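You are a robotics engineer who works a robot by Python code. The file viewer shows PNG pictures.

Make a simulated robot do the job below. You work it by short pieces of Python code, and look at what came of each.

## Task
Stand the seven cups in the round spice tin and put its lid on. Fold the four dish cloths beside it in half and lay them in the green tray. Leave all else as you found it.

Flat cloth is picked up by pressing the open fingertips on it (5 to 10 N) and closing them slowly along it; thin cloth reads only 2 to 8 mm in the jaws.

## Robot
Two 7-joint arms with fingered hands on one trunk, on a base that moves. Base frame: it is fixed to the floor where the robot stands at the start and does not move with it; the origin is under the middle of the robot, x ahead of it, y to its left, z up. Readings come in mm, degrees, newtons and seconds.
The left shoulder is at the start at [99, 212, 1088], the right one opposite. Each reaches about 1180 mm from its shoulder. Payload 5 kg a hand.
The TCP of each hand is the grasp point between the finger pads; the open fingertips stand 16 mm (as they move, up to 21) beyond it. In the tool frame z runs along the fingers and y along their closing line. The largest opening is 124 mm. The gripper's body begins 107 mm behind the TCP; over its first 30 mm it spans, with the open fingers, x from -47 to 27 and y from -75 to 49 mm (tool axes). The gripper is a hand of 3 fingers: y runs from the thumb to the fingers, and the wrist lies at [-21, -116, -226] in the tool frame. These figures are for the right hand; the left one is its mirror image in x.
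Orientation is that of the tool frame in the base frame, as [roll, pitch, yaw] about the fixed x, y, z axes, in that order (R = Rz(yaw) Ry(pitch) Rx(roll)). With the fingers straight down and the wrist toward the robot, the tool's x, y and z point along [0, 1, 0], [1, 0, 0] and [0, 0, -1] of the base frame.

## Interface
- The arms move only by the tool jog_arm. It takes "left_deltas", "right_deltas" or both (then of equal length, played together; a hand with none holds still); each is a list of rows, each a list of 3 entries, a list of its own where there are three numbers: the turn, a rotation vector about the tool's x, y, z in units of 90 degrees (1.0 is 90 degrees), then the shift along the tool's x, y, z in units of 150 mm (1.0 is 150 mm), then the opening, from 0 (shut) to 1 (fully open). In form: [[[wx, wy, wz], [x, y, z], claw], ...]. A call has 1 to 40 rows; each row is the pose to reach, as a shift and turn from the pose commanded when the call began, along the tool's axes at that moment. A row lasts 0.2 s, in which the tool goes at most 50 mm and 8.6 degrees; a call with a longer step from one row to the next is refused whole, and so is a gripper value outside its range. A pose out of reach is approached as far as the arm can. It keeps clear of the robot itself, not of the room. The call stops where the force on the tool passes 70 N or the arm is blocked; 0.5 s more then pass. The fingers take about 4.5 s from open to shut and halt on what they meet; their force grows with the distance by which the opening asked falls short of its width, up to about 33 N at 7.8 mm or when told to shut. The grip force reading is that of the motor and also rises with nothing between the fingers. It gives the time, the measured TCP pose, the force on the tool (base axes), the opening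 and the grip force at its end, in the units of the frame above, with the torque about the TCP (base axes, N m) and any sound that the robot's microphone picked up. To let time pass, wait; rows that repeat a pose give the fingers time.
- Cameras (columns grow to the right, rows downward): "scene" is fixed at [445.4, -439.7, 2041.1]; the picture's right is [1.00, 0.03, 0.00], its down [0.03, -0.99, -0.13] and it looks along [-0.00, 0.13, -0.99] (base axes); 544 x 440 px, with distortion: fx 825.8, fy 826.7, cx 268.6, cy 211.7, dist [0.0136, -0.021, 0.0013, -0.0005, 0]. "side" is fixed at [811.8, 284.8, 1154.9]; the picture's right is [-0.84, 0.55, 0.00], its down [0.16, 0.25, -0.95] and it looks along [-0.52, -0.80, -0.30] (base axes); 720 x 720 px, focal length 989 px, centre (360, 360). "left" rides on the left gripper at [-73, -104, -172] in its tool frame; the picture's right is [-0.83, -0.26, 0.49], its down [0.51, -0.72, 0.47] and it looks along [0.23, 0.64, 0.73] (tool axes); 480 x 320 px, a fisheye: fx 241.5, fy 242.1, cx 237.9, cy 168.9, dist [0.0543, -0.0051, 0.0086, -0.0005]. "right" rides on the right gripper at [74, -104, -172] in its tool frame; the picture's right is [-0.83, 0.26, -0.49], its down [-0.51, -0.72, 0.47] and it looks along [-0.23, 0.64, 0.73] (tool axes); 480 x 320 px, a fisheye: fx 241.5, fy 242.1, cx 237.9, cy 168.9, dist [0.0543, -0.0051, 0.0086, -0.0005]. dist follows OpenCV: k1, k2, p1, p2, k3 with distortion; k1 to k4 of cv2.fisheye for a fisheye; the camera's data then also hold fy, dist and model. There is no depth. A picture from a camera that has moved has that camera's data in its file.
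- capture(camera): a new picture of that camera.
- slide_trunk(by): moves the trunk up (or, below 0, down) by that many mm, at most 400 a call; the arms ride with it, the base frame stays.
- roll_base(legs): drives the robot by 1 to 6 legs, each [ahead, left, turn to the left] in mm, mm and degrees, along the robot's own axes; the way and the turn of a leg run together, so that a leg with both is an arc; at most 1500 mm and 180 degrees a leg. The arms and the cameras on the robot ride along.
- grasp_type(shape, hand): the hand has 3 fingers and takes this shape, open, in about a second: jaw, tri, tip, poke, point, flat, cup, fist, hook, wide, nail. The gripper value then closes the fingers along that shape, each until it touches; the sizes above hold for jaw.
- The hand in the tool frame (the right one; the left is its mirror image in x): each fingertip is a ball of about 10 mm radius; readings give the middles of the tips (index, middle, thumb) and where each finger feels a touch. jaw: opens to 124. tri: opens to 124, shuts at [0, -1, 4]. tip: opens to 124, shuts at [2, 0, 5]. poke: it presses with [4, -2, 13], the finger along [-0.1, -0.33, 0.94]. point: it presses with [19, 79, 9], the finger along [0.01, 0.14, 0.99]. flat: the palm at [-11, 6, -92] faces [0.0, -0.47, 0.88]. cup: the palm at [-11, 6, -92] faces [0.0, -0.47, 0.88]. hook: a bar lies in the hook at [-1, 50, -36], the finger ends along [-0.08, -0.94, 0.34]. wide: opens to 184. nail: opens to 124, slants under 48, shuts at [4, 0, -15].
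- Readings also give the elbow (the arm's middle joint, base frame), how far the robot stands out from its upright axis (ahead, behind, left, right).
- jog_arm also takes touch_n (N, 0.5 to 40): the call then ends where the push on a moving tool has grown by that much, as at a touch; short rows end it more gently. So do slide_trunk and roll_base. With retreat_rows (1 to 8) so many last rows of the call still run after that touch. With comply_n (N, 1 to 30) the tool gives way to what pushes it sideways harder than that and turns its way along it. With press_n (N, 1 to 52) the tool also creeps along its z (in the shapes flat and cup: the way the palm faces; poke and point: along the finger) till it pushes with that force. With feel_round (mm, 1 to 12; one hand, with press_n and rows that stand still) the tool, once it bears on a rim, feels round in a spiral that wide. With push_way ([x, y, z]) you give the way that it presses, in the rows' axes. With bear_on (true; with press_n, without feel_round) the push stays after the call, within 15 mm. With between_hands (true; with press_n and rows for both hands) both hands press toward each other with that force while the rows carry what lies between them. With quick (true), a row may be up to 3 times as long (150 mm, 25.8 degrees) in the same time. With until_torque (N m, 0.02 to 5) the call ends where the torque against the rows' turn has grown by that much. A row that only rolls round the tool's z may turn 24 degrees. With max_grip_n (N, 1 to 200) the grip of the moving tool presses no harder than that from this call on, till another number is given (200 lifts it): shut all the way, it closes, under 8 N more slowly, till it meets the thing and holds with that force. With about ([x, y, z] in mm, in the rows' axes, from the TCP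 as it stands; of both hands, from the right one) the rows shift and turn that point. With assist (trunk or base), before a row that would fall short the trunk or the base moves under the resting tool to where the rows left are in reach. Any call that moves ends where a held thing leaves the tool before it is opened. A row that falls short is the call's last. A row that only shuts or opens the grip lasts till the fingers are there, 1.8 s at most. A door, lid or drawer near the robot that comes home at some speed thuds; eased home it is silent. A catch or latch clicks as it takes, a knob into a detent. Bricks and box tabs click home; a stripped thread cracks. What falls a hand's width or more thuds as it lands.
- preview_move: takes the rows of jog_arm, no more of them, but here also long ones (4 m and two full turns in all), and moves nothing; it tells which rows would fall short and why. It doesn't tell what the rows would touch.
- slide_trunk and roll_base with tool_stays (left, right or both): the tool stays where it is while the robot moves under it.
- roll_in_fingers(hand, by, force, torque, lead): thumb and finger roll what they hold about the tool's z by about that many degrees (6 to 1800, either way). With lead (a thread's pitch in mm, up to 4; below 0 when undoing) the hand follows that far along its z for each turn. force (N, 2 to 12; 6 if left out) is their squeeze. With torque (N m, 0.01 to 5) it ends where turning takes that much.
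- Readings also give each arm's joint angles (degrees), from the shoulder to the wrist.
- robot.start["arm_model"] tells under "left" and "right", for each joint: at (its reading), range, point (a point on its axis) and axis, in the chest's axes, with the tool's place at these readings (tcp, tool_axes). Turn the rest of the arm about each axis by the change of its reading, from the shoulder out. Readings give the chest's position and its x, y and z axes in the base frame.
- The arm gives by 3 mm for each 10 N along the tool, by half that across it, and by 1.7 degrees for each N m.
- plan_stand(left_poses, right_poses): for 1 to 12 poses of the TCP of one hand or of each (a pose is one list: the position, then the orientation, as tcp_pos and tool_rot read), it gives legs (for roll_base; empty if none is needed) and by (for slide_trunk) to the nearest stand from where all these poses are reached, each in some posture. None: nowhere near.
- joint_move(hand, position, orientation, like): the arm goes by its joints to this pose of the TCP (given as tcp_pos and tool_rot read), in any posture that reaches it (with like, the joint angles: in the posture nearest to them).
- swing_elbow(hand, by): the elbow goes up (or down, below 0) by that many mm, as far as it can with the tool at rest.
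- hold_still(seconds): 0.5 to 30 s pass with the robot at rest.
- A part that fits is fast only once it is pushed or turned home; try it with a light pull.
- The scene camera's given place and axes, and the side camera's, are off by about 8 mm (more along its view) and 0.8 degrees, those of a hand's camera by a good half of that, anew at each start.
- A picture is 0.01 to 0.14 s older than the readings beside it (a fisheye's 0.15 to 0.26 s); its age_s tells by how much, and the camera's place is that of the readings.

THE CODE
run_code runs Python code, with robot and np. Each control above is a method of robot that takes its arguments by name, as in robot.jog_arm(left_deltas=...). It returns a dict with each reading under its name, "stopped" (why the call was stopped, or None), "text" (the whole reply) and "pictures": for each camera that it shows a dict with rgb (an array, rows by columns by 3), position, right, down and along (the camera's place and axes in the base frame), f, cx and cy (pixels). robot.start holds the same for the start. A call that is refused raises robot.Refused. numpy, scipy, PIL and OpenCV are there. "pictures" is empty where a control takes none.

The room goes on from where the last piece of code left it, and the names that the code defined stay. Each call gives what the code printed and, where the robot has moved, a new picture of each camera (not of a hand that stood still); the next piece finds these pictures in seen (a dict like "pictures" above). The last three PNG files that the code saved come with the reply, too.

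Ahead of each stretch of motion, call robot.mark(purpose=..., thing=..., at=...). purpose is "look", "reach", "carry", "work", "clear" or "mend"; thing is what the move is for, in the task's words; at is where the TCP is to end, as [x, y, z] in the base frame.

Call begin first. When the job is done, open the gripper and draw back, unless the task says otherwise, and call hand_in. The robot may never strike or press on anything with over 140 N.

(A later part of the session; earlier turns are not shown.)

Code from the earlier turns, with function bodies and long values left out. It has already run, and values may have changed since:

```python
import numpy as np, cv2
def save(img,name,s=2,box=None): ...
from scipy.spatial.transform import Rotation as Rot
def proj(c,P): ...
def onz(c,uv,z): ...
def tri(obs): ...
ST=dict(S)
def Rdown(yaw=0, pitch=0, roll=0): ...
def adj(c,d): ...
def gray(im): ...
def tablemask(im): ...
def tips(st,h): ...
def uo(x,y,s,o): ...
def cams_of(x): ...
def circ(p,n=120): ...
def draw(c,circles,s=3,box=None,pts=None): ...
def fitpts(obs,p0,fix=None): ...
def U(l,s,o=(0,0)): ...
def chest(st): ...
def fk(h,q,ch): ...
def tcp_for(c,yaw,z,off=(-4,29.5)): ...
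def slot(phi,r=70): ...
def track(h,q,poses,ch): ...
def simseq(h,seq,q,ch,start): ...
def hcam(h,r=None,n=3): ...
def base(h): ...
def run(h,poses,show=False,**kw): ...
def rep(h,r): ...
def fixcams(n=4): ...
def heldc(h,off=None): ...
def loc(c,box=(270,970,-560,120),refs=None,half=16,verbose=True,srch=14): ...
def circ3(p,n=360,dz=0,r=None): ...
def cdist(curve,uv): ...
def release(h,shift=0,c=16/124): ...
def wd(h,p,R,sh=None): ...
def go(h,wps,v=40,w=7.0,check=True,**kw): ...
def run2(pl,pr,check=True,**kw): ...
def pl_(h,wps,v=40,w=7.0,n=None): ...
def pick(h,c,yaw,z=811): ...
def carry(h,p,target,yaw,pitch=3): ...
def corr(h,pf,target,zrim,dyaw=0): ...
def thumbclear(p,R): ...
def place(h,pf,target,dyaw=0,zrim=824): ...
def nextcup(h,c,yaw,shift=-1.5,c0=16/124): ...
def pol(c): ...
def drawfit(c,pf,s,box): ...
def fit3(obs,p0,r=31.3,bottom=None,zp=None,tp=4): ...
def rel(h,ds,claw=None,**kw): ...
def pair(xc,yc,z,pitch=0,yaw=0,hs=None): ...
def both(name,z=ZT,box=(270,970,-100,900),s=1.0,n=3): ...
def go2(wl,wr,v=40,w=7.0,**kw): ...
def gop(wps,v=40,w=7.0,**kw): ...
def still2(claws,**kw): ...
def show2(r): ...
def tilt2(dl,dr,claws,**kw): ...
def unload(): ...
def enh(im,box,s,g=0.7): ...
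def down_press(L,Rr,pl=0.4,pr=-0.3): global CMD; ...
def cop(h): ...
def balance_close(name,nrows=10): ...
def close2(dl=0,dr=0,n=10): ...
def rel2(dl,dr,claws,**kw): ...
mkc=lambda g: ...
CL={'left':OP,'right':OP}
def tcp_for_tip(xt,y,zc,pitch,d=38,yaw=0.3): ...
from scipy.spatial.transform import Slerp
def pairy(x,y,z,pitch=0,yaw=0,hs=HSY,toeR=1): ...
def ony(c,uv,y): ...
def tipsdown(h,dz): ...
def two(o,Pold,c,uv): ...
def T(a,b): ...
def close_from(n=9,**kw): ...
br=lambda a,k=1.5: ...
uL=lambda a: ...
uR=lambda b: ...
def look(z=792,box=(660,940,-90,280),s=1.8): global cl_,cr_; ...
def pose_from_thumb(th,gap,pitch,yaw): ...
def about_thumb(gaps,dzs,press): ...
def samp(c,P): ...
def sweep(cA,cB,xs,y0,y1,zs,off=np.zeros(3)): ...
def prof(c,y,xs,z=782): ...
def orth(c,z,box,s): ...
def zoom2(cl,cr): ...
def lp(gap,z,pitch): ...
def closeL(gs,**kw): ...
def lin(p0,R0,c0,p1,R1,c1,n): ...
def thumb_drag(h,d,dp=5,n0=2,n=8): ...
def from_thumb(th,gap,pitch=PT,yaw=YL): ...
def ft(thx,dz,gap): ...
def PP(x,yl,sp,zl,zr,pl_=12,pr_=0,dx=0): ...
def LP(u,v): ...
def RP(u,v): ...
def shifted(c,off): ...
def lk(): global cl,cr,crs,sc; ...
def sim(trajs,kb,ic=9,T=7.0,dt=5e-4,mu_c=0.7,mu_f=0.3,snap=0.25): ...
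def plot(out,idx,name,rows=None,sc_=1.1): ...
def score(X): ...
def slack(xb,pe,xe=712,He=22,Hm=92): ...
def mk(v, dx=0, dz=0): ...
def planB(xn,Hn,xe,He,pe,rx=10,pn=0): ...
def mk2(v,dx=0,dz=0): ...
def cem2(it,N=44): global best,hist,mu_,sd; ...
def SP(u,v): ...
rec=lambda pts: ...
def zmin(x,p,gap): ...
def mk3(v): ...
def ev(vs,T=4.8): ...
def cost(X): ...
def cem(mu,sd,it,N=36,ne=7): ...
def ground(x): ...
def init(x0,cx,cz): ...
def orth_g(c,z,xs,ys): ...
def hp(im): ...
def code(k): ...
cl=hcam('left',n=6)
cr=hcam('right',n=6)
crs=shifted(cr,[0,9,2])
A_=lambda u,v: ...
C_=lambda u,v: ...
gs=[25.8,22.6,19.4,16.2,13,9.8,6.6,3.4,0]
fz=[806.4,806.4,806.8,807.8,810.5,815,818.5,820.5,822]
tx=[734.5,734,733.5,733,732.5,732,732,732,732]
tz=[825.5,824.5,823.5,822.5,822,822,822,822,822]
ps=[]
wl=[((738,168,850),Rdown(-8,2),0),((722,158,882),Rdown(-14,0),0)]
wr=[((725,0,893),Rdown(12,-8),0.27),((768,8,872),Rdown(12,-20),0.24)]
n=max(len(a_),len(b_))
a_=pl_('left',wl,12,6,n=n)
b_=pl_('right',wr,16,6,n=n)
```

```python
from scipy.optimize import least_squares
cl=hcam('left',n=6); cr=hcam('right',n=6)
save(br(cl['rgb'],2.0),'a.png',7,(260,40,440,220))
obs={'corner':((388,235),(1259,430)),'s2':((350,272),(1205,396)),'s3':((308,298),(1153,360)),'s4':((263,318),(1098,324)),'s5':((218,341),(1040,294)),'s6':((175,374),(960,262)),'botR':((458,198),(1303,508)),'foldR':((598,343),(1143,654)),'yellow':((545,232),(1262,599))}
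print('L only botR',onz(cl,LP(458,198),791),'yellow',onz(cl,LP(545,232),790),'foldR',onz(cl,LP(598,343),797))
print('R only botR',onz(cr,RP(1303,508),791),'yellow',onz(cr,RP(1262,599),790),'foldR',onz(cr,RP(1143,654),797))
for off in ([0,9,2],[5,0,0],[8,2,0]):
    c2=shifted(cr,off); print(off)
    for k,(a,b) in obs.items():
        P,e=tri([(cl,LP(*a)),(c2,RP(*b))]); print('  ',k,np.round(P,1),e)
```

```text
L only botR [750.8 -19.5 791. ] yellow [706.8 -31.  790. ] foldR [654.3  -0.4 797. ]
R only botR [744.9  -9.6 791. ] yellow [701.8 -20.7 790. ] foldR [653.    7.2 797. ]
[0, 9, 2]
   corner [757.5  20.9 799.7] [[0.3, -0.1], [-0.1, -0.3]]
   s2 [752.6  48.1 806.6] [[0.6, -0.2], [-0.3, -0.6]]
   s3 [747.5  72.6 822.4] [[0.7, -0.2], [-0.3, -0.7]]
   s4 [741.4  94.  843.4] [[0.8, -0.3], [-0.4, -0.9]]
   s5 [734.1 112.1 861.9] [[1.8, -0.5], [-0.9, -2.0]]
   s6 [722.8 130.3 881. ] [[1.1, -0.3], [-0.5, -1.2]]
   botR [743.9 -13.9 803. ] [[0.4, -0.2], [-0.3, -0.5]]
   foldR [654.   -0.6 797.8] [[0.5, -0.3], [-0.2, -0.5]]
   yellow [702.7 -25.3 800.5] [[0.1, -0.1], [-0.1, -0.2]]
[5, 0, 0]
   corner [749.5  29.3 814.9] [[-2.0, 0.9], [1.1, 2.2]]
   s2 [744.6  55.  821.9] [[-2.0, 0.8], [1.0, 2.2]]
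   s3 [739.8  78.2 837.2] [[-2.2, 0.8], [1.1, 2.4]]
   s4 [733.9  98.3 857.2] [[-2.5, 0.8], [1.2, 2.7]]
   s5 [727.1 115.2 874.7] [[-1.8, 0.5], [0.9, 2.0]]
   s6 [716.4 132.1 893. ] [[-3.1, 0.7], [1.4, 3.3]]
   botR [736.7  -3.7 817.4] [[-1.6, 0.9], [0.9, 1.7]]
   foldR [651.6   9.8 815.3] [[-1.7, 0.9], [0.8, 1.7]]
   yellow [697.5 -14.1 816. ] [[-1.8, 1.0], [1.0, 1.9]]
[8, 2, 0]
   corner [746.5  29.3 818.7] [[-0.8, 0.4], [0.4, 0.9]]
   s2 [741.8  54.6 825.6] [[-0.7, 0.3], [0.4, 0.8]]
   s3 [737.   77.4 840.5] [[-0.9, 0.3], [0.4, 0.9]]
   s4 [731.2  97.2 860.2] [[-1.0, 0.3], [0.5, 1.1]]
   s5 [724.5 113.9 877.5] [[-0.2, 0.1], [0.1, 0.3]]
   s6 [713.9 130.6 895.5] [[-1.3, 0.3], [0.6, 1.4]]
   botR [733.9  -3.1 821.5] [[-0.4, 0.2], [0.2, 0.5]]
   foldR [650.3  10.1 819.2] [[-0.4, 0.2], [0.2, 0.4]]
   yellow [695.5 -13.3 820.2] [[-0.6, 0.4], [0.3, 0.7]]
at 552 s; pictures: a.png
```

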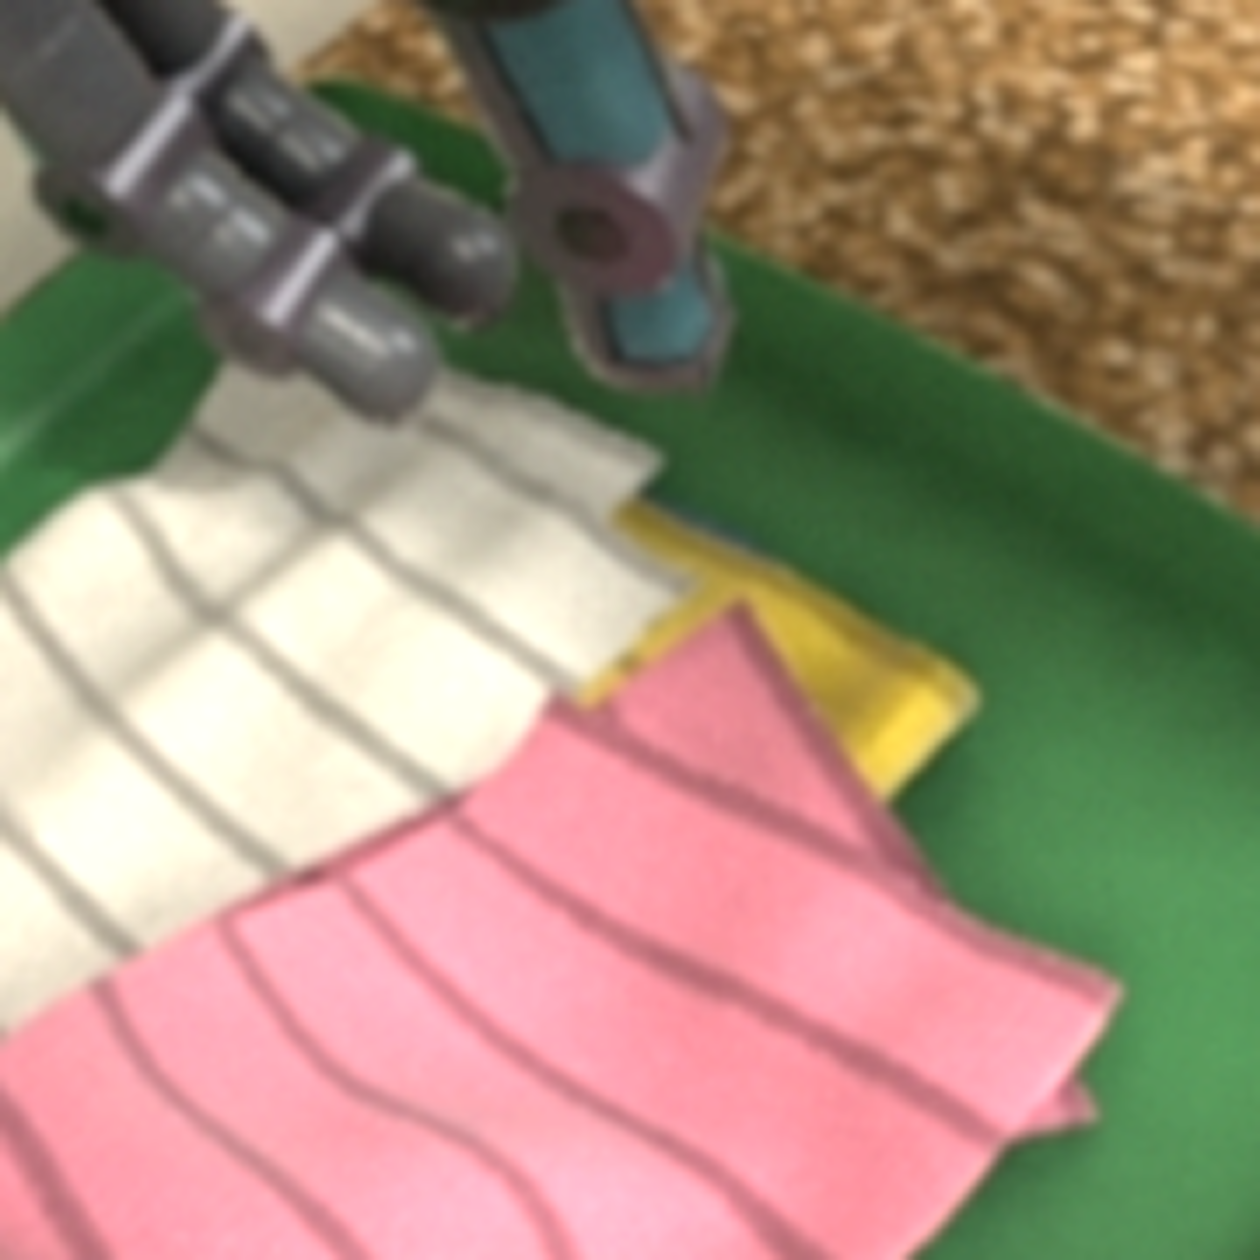

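```python
A2=lambda u,v:(260+(u+.5)/7-.5,40+(v+.5)/7-.5)
tR=tips(ST,'right'); tL=tips(ST,'left')
def res(o):
    c2=shifted(cr,o); e=[]
    for k,(a,b) in obs.items():
        P,ee=tri([(cl,LP(*a)),(c2,RP(*b))]); e+=list(np.ravel(ee)*0.5)
        if k=='botR': e.append((P[2]-790.5)*0.7)
        if k=='yellow': e.append((P[2]-790)*0.4)
    for t,uv in zip(tR,[(375,355),(455,255),(648,315)]): e+=list((np.array(proj(cl,t-o)).ravel()-A2(*uv))*0.7)
    return np.array(e)
best=min(((np.sum(res(np.array([x,y,z],float))**2),x,y,z) for x in range(-8,5,2) for y in range(4,17,2) for z in range(-6,7,2)))
print(best); OFF=np.array(best[1:],float); print(np.round(res(OFF)[-6:],1))
c2=shifted(cr,OFF)
for k,(a,b) in obs.items():
    P,e=tri([(cl,LP(*a)),(c2,RP(*b))]); print('  ',k,np.round(P,1),'told',np.round(P+OFF,1),e)
```

```text
(np.float64(6.265030791503804), -6, 10, 2)
[ 0.6 -0.3  0.5 -0.4 -0.5 -1.8]
   corner [764.8  17.3 788.1] told [758.8  27.3 790.1] [[-0.3, 0.2], [0.2, 0.4]]
   s2 [759.7  45.8 795.4] told [753.7  55.8 797.4] [[-0.0, 0.0], [0.0, 0.1]]
   s3 [754.4  71.4 811.9] told [748.4  81.4 813.9] [[0.0, -0.0], [-0.0, -0.0]]
   s4 [748.   93.8 833.8] told [742.  103.8 835.8] [[0.1, -0.0], [-0.1, -0.1]]
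   s5 [740.5 112.7 853.1] told [734.5 122.7 855.1] [[1.1, -0.3], [-0.5, -1.2]]
   s6 [728.7 131.6 873.1] told [722.7 141.6 875.1] [[0.4, -0.1], [-0.2, -0.4]]
   botR [750.6 -19.1 791.4] told [744.6  -9.1 793.4] [[-0.2, 0.1], [0.1, 0.2]]
   foldR [656.5  -5.3 785.7] told [650.5   4.7 787.7] [[-0.2, 0.1], [0.1, 0.2]]
   yellow [707.6 -31.1 788.7] told [701.6 -21.1 790.7] [[-0.5, 0.3], [0.3, 0.5]]
at 552 s; pictures: none, as the robot has not moved
```

```python
RR=Rdown(12,-20,24)
wl=[((718,146,910),Rdown(-14,0),0)]
wr=[((772,45,842),RR,29/124)]
a_=pl_('left',wl,12,6); b_=pl_('right',wr,14,6); n=max(len(a_),len(b_)); a_=pl_('left',wl,12,6,n=n); b_=pl_('right',wr,14,6,n=n)
print([np.round(b_[-1][0]+RR.apply(t),1) for t in ST['right_fingertips']])
print([round(float(np.linalg.norm(p[0]+p[1].apply([-73,-104,-172])-q[0]-q[1].apply([74,-104,-172])+OFF))) for p,q in zip(a_,b_)])
robot.mark(purpose='mend',thing='pink dish cloth: take the top layer by its other corner',at=[772,45,842])
r=run2(a_,b_)
lk()
```

```text
[array([791.4,  59.5, 833.7]), array([793.7,  36.2, 823.1]), array([747.3,  40.3, 847.1])]
[130, 135, 142, 150, 159, 165, 167]
left t 553.7 stop None pos [717.5, 145.8, 909.8] rot [180.0, 0.4, 75.8] F [-0.1, 0.0, -0.2] gap 1.8 grip 16.0 tips [[-7.8, 9.1, 4.9], [16.0, 6.8, 3.3], [1.0, -6.7, 2.3]] elbow [464.1, 613.0, 1173.1]
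right pos [771.7, 45.7, 841.6] rot [-158.0, -22.6, 93.3] F [0.2, 0.2, 0.6] gap 29.1 grip 0.0 tips [[9.2, 23.5, 4.4], [-15.5, 24.0, 5.2], [-1.1, -25.4, 3.7]] elbow [312.9, -91.0, 1073.9]
at 554 s; pictures: scene, right, left, side, l.png, s.png
```

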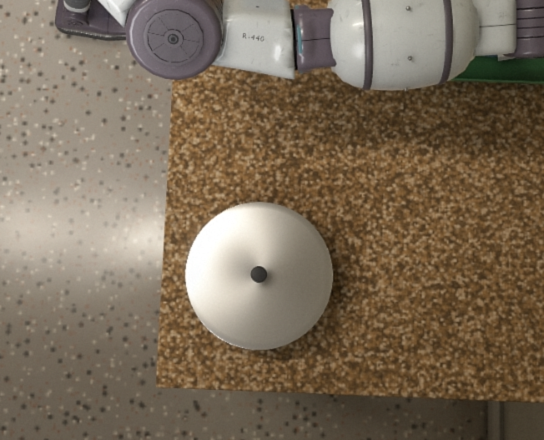

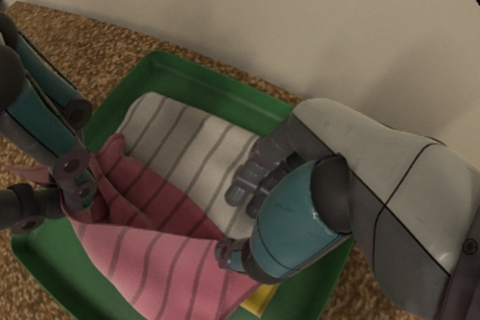

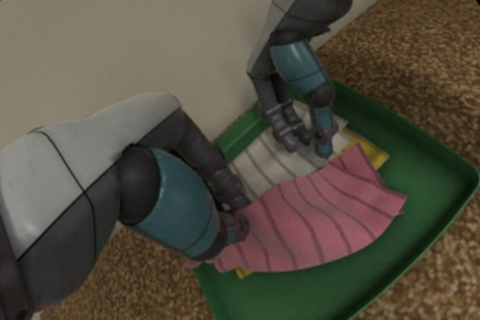

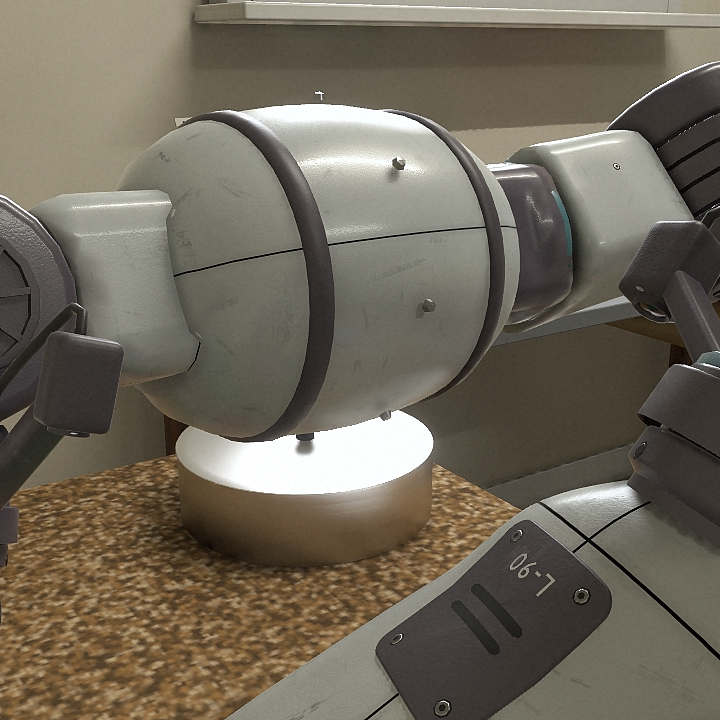

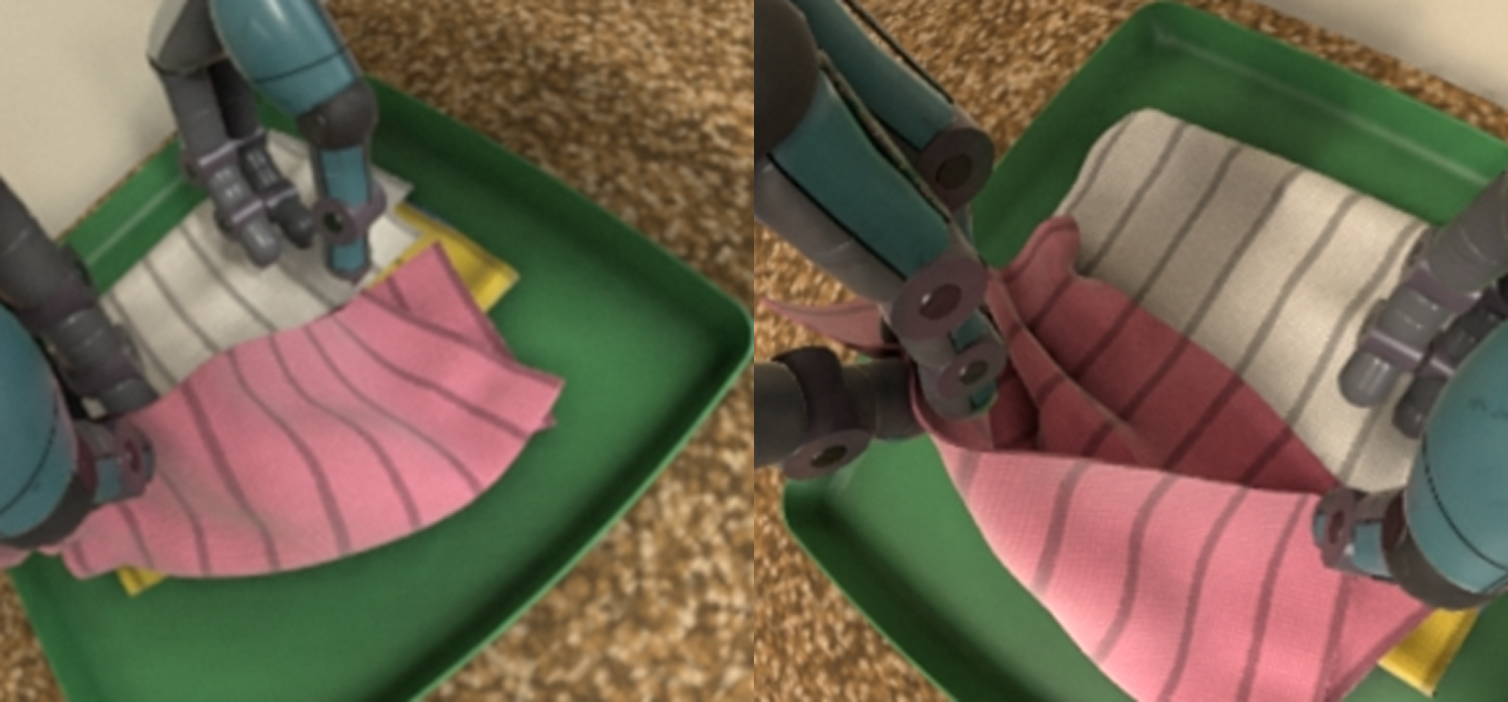

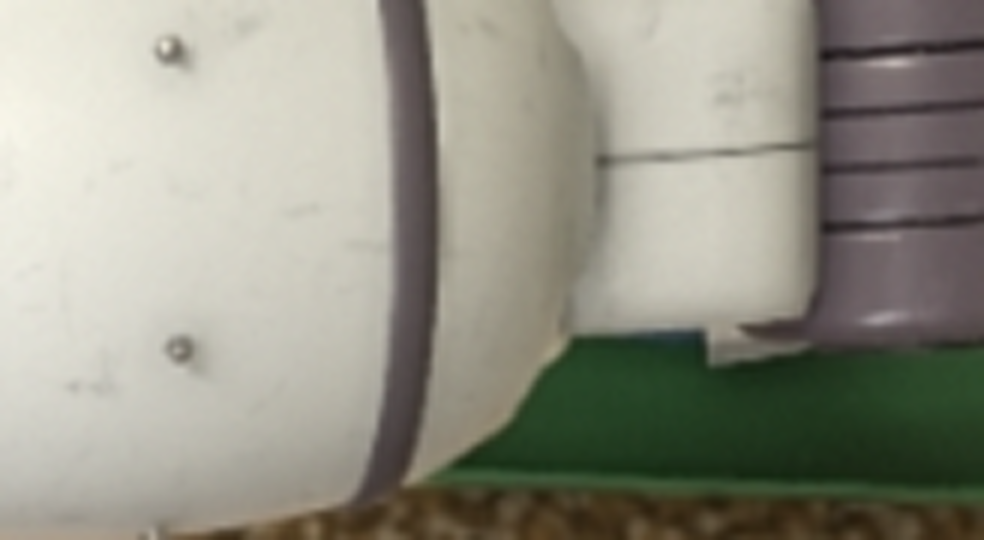

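```python
obs={'s2':((333,312),(1310,494)),'s3':((303,325),(1240,487)),'s4':((271,337),(1167,473)),'s5':((230,352),(1080,461)),'s6':((184,386),(968,450)),'yellow':((519,273),(1434,694))}
tR=tips(ST,'right')
def res(o):
    c2=shifted(cr,o); e=[]
    for k,(a,b) in obs.items():
        P,ee=tri([(cl,LP(*a)),(c2,RP(*b))]); e+=list(np.ravel(ee)*0.5)
        if k=='yellow': e.append((P[2]-789)*0.5)
    for t,uv in zip(tR,[(259,243),(296,225),(347,254)]): e+=list((np.array(proj(cl,t-o)).ravel()-LP(*uv))*0.7)
    return np.array(e)
best=min(((np.sum(res(np.array([x,y,z],float))**2),x,y,z) for x in range(-10,3,2) for y in range(4,17,2) for z in range(-6,7,2)))
print(best); OFF=np.array(best[1:],float); print(np.round(res(OFF)[-7:],1)); c2=shifted(cr,OFF)
for k,(a,b) in obs.items():
    P,e=tri([(cl,LP(*a)),(c2,RP(*b))]); print('  ',k,np.round(P,1),'told',np.round(P+OFF,1),e)
print('corner',onz(cl,LP(358,292),793)+OFF); print(np.round(tR,1))
save(br(cl['rgb'],2.0),'a.png',8,(260,100,410,250))
```

```text
(np.float64(5.52377206208787), -6, 8, 4)
[ 0.9  1.   0.5  0.8  0.1 -0.8 -0.8]
   s2 [753.8  50.2 808.3] told [747.8  58.2 812.3] [[-0.2, 0.1], [0.2, 0.3]]
   s3 [743.8  68.8 835.7] told [737.8  76.8 839.7] [[-0.2, 0.0], [0.1, 0.2]]
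   s4 [736.3  84.9 859. ] told [730.3  92.9 863. ] [[-0.6, 0.1], [0.4, 0.7]]
   s5 [728.1 100.8 883. ] told [722.1 108.8 887. ] [[0.1, -0.0], [-0.1, -0.1]]
   s6 [716.4 119.3 903.8] told [710.4 127.3 907.8] [[0.4, -0.0], [-0.3, -0.5]]
   yellow [707.3 -29.7 790.8] told [701.3 -21.7 794.8] [[-1.1, 0.6], [1.0, 1.2]]
corner [754.8  38.4 797. ]
[[791.   60.3 833.2]
 [792.5  37.9 822.9]
 [747.   40.9 846.8]]
at 554 s; pictures: a.png
```

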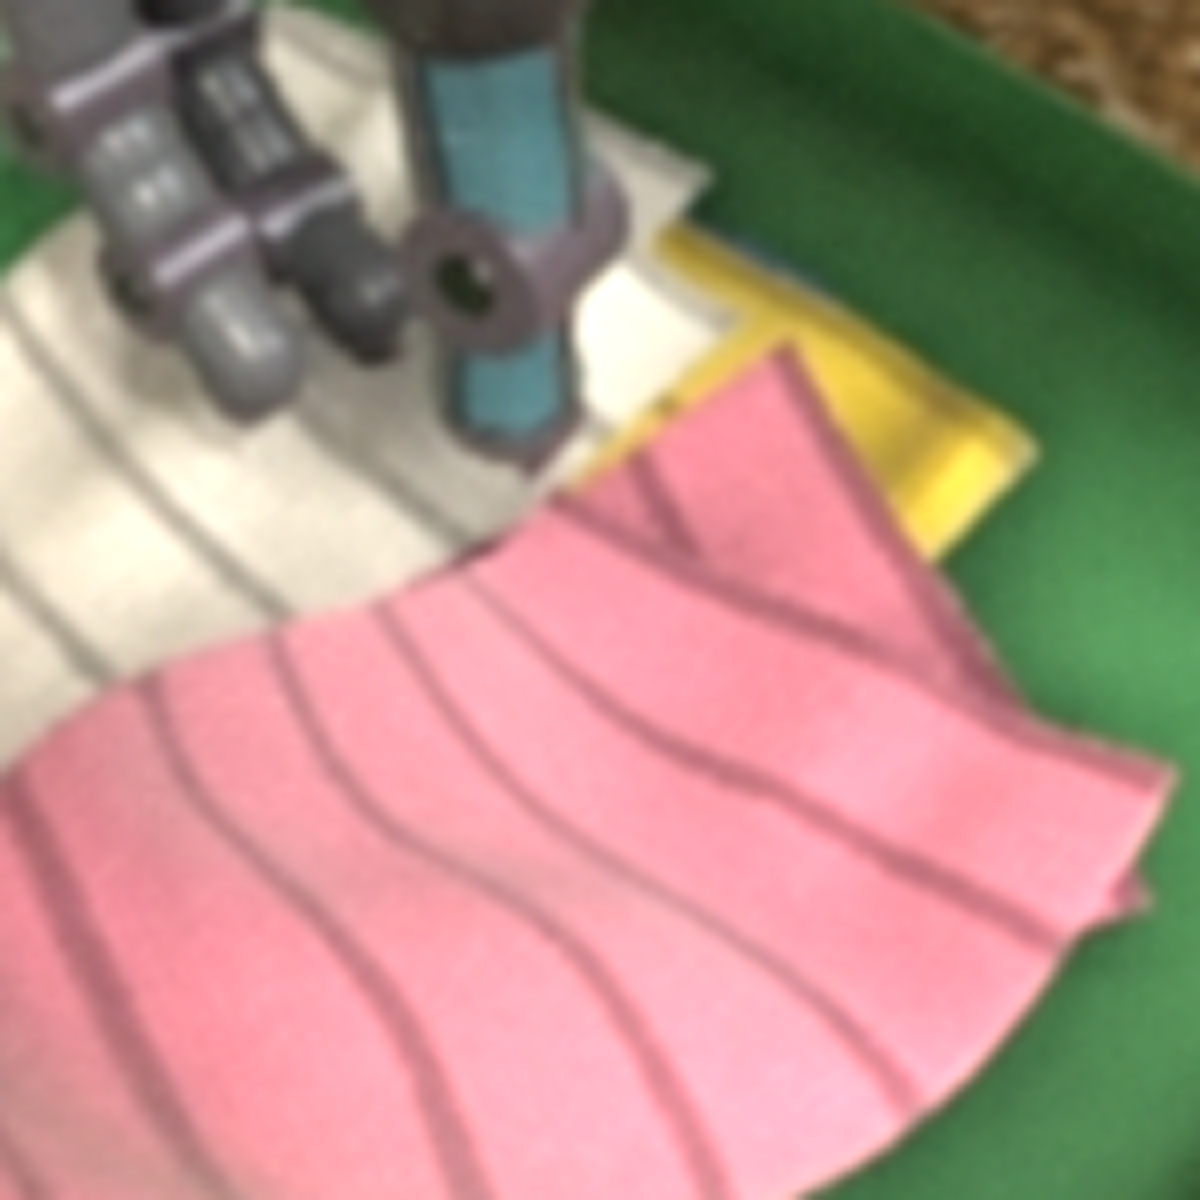

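```python
E=np.array([742.3,70,827.5]); R0=Rdown(14,0,42)
def scoop_pose(ty,tu,fu,g):
    pt=np.degrees(np.arcsin((fu+1.2-tu)/(g+21.6))); R=R0*Rot.from_euler('x',-pt,degrees=True)
    th=E+R0.apply([0,ty,-tu]); return (th-R.apply([0,-(g/2+10.8),3.7]),R,g/124)
b=scoop_pose(-25,12,-8.5,29)
print(b[0],[np.round(b[0]+b[1].apply(t),1) for t in ST['right_fingertips']])
mid=(b[0]+[10,-8,5],b[1],b[2])
r=go('right',[(mid[0],mid[1],mid[2],12),(b[0],b[1],b[2],8)],v=12,w=6)
lk(); tR=tips(ST,'right'); print(np.round(tR,1))
save(br(cl['rgb'],2.0),'a.png',8,(240,90,390,240))
```

```text
[743.   66.2 831.8] [array([758.7,  86.1, 828.3]), array([763.2,  69. , 811. ]), array([720.1,  55.3, 835.7])]
right t 555.7 stop None pos [742.5, 65.7, 832.2] rot [-157.4, -42.0, 103.8] F [0.9, 0.2, 0.9] gap 29.1 grip 0.0 tips [[9.2, 23.5, 4.4], [-15.5, 24.0, 5.2], [-1.1, -25.4, 3.7]] elbow [332.0, -58.9, 1066.0]
[[758.2  85.6 828.6]
 [762.6  68.4 811.4]
 [719.6  54.9 836.2]]
at 556 s; pictures: scene, right, side, l.png, s.png, a.png
```

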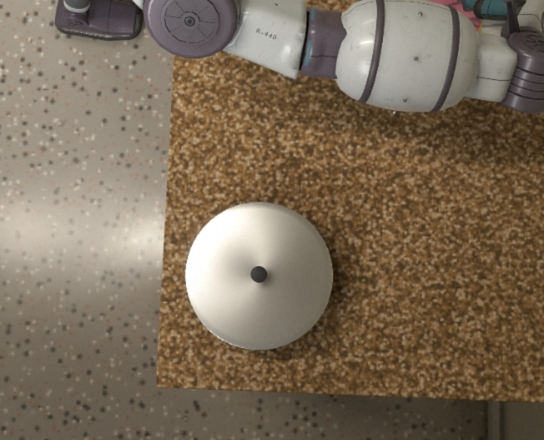

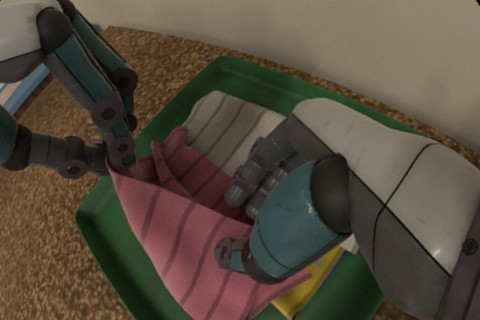

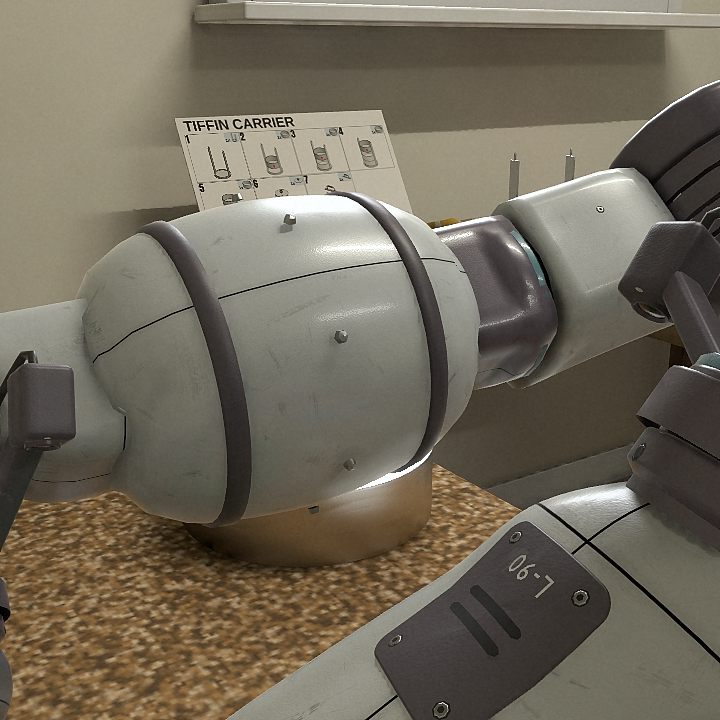

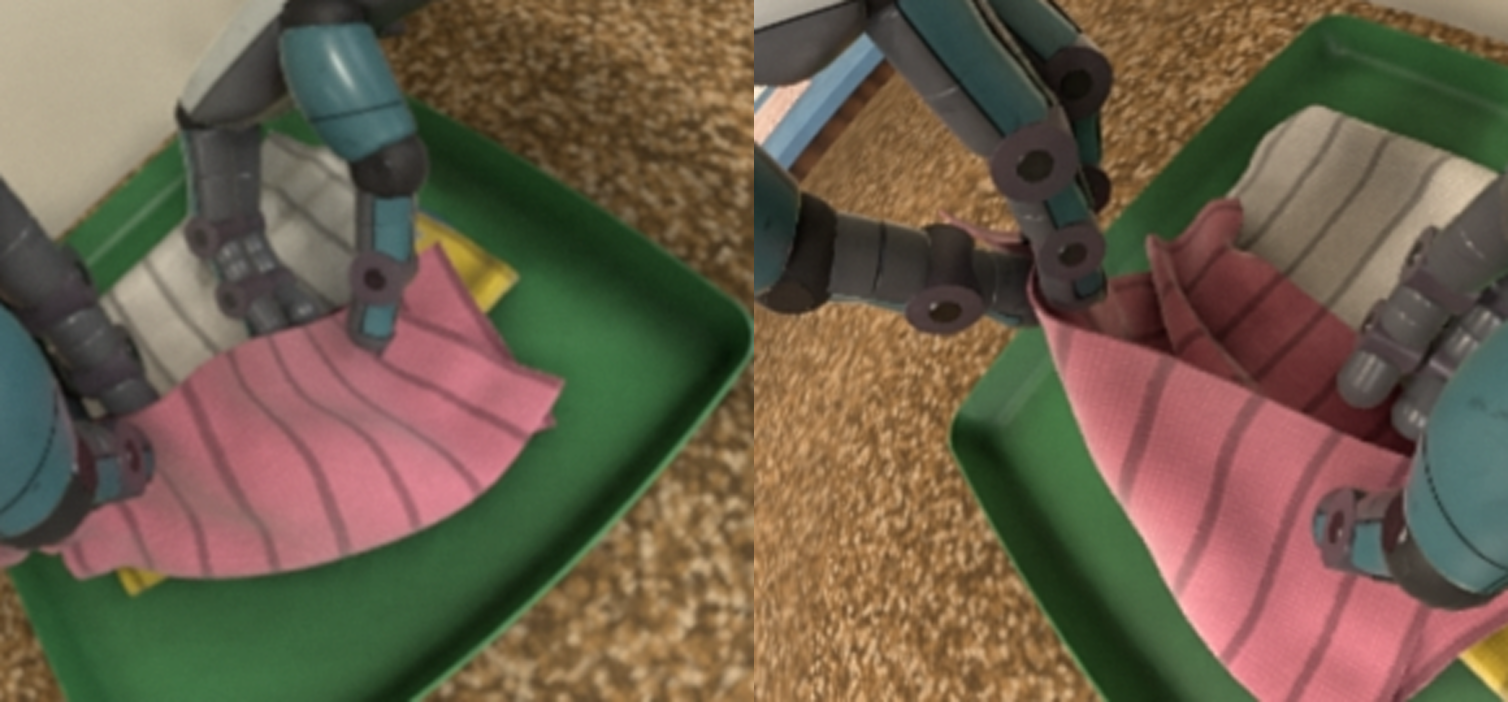

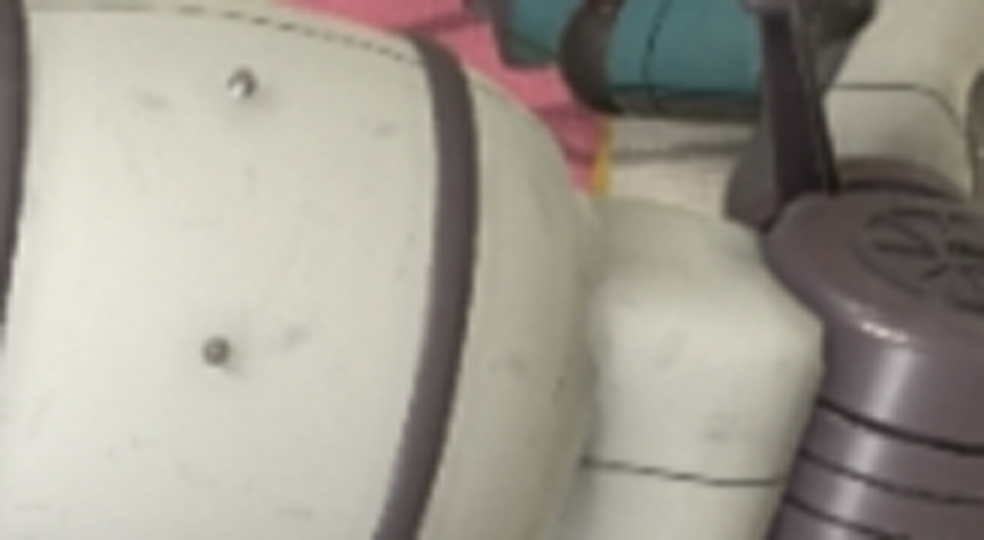

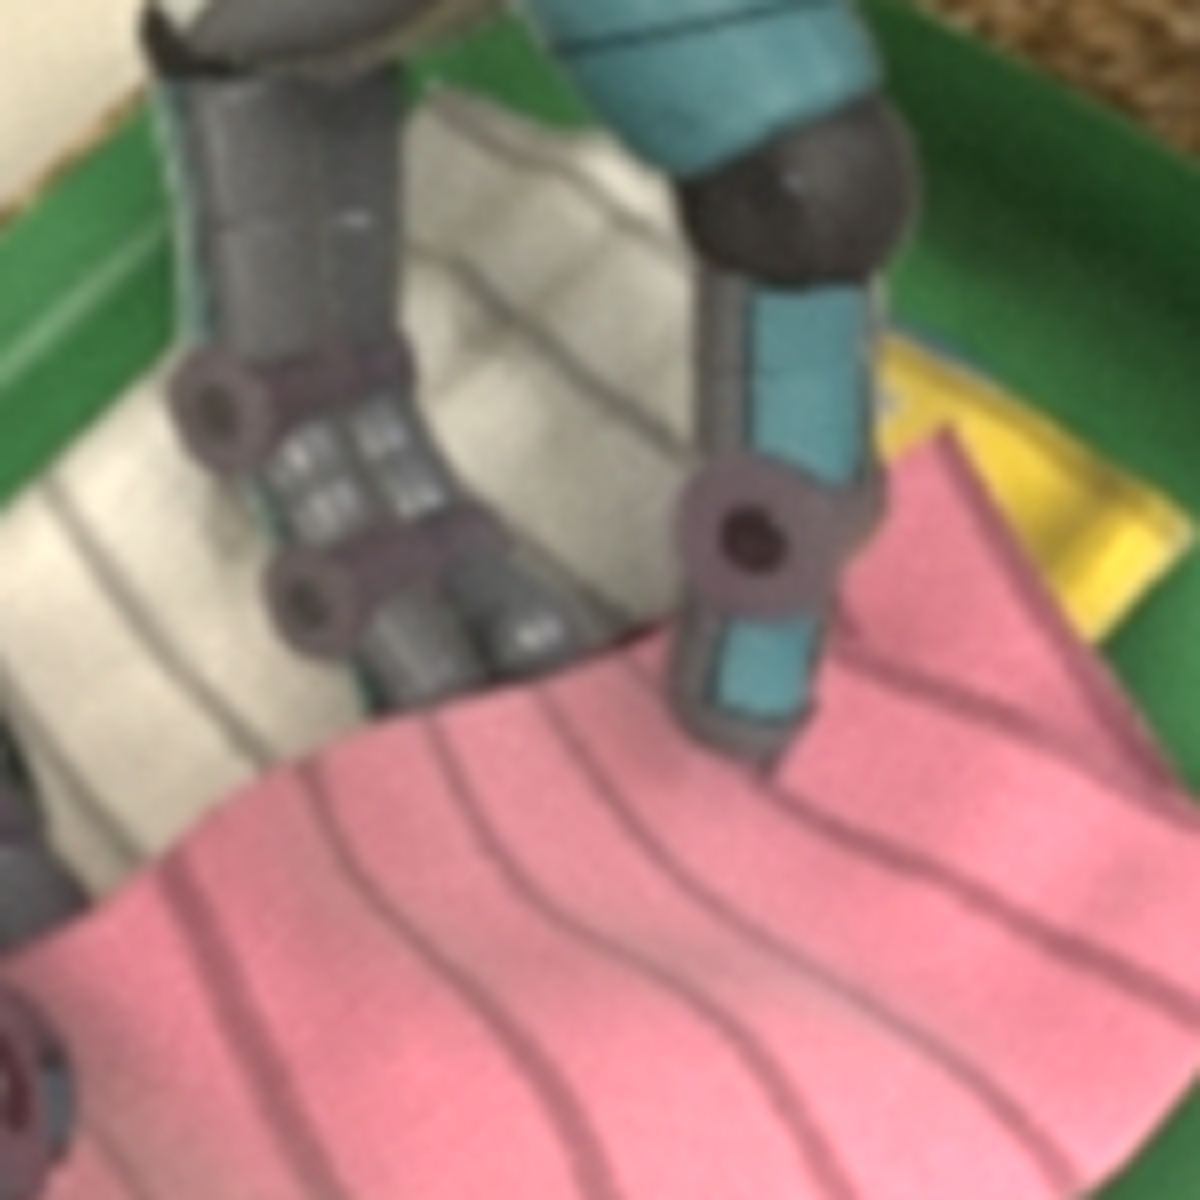

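```python
gs=[25.8,22.6,19.4,16.2,13,9.8,6.6,3.4,0]
fu=[-8.5,-8.5,-8.2,-7.5,-5.5,-2.2,0.8,2.8,4]
ty=[-25.5,-26,-26.5,-27,-27.5,-28,-28,-28,-28]; tu=[10.5,9,7.5,6,5,4.5,4.5,4.5,4.5]
ps=[scoop_pose(a,b,c,g) for a,b,c,g in zip(ty,tu,fu,gs)]
for p in ps[::2]: print(np.round(p[0]+p[1].apply([-15.5,p[2]*62+10,5.2]),1),end=' ')
robot.mark(purpose='mend',thing='pink dish cloth: take the top layer by its other corner',at=ps[-1][0].round().tolist())
r=run('right',ps+[ps[-1]],max_grip_n=16)
lk()
save(br(cr['rgb'],1.9),'c.png',7,(130,130,300,300))
```

```text
[760.3  68.4 810.9] [754.   66.7 811.1] [748.7  63.5 813. ] [744.4  58.2 817.6] [738.7  54.7 819.9] right t 558.2 stop None pos [726.8, 60.4, 834.1] rot [178.1, -42.1, 104.4] F [0.9, 0.5, 0.1] gap 0.0 grip 15.8 tips [[8.4, 7.1, 6.4], [-15.8, 4.2, 4.6], [0.4, -11.1, 4.9]] elbow [206.0, -111.0, 1002.0]
at 559 s; pictures: scene, right, side, l.png, s.png, c.png
```

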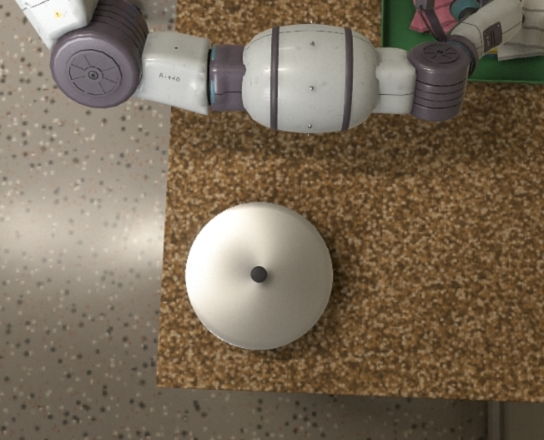

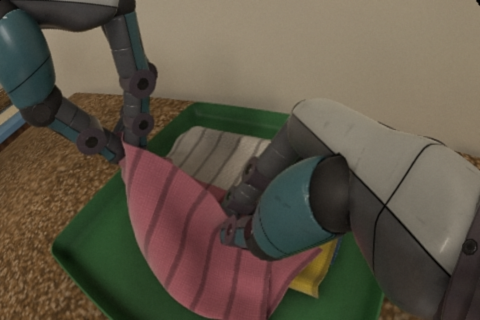

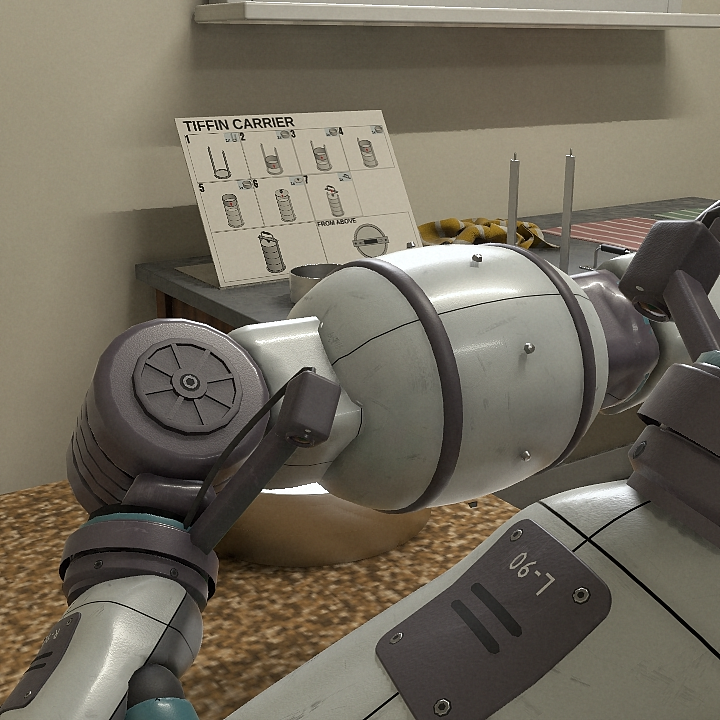

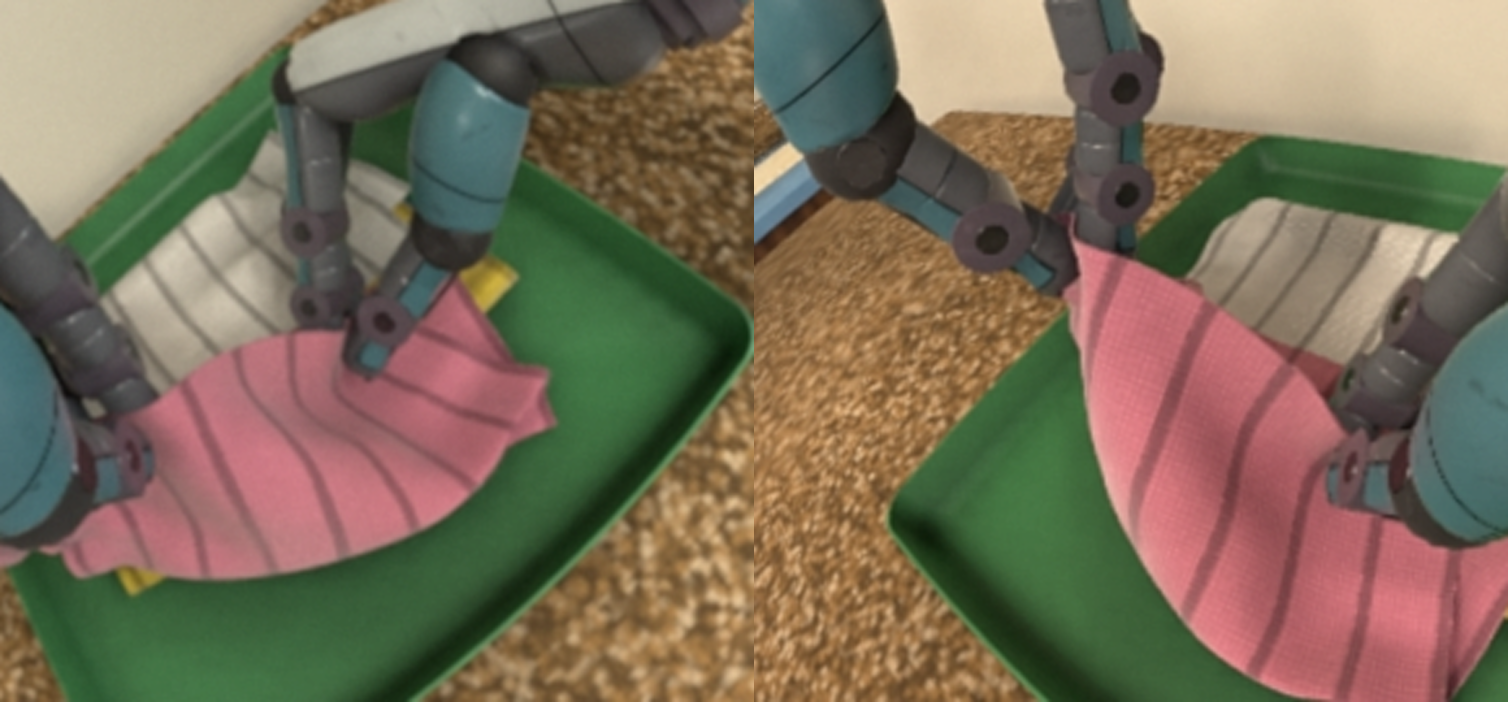

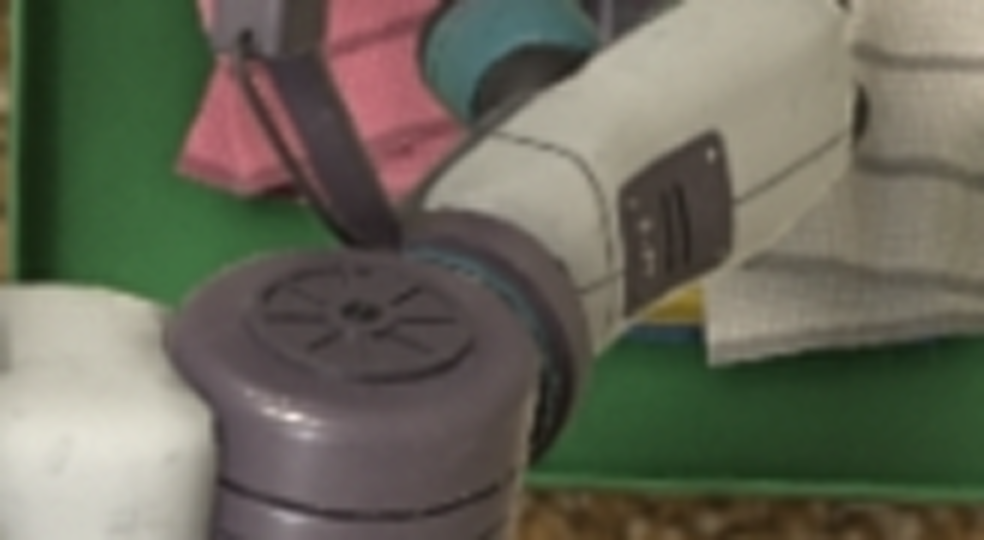

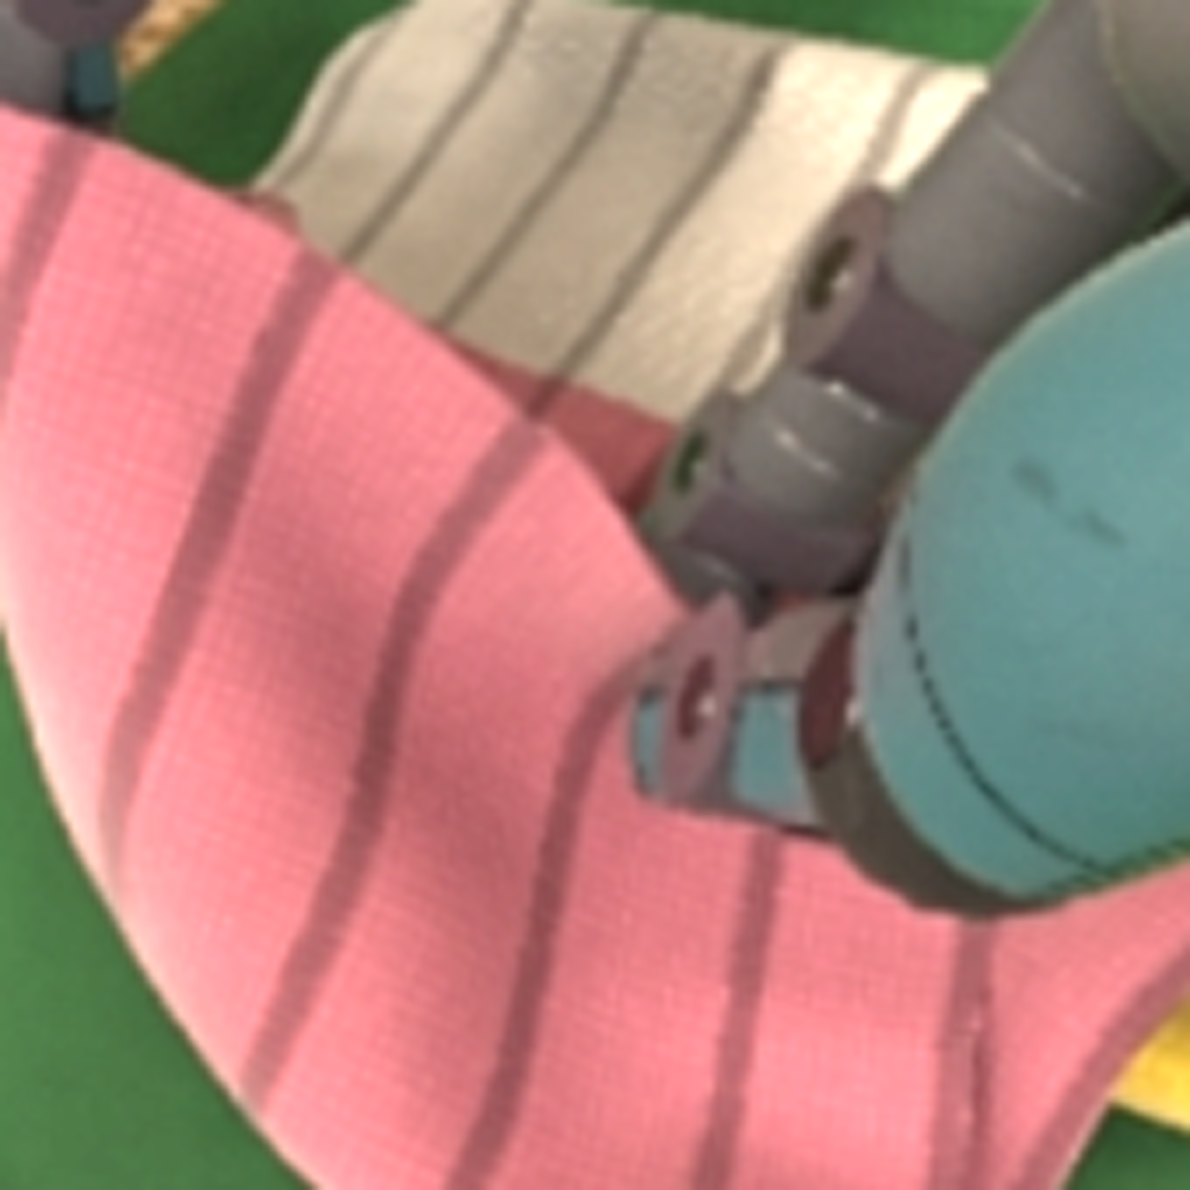

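```python
OFF=np.array([-3,9,3.])
wl=[((722,152,920),Rdown(-16,1),0),((738,160,950),Rdown(-18,3),0),((778,163,1040),Rdown(-19,5),0)]
wr=[((728,46,876),Rdown(16,2,25),0),((733,42,943),Rdown(18,3,6),0),((775,43,1043),Rdown(19,5,0),0)]
def sync(wl,wr,ns):
    # both hands reach their k-th waypoints together; ns rows per leg, corners rounded
    from scipy.ndimage import gaussian_filter1d as gf
    out=[]
    for h,w in(('left',wl),('right',wr)):
        p0,Q0=base(h); Ps=np.array([p0]+[x[0] for x in w],float); Qs=Rot.concatenate([Q0]+[x[1] for x in w]); Cs=[CL[h]]+[x[2] for x in w]
        T=np.r_[0,np.cumsum(ns)].astype(float); tt=np.arange(-3,T[-1]+3.01,0.05); tc=np.clip(tt,0,T[-1])
        P=np.stack([np.interp(tc,T,Ps[:,k]) for k in range(3)],-1); Q=Slerp(T,Qs)(tc).as_quat()
        for i in range(1,len(Q)):
            if Q[i]@Q[i-1]<0: Q[i]*=-1
        P=gf(P,12,axis=0,mode='nearest'); Q=gf(Q,12,axis=0,mode='nearest'); C=np.interp(tc,T,Cs)
        idx=[int(round((t+3)/0.05)) for t in np.arange(0.3,T[-1]+0.31,1.0)]
        ps=[(P[i],Rot.from_quat(Q[i]),C[i]) for i in idx]+[(Ps[-1],w[-1][1],Cs[-1])]; out.append(ps)
    return out
def chk(a_,b_):
    print('holds',[round(float(np.linalg.norm(p[0]-q[0]+OFF))) for p,q in zip(a_,b_)])
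    print('cams',[round(float(np.linalg.norm(p[0]+p[1].apply([-73,-104,-172])-q[0]-q[1].apply([74,-104,-172])+OFF))) for p,q in zip(a_,b_)])
a_,b_=sync(wl,wr,[3,3,4]); chk(a_,b_)
robot.mark(purpose='mend',thing='pink dish cloth: let it hang free to refold it',at=[778,163,1040])
r=run2(a_,b_)
lk()
```

```text
holds [123, 123, 123, 124, 124, 126, 127, 128, 128, 129, 129, 129]
cams [151, 139, 126, 113, 97, 84, 75, 72, 70, 68, 67, 67]
left t 561.4 stop None pos [777.4, 162.4, 1039.7] rot [174.8, 0.2, 70.9] F [0.2, -0.8, -0.3] gap 1.8 grip 16.2 tips [[-7.8, 9.1, 4.9], [16.0, 6.8, 3.3], [1.0, -6.7, 2.3]] elbow [482.0, 634.1, 1240.9]
right pos [775.8, 42.5, 1043.0] rot [175.2, 0.0, 109.1] F [0.1, 1.6, -0.1] gap 0.0 grip 16.2 tips [[6.7, 6.5, 6.2], [-14.8, 2.0, 3.7], [-0.9, -9.0, 4.5]] elbow [265.0, -158.0, 1101.9]
at 562 s; pictures: scene, right, left, side, l.png, s.png
```

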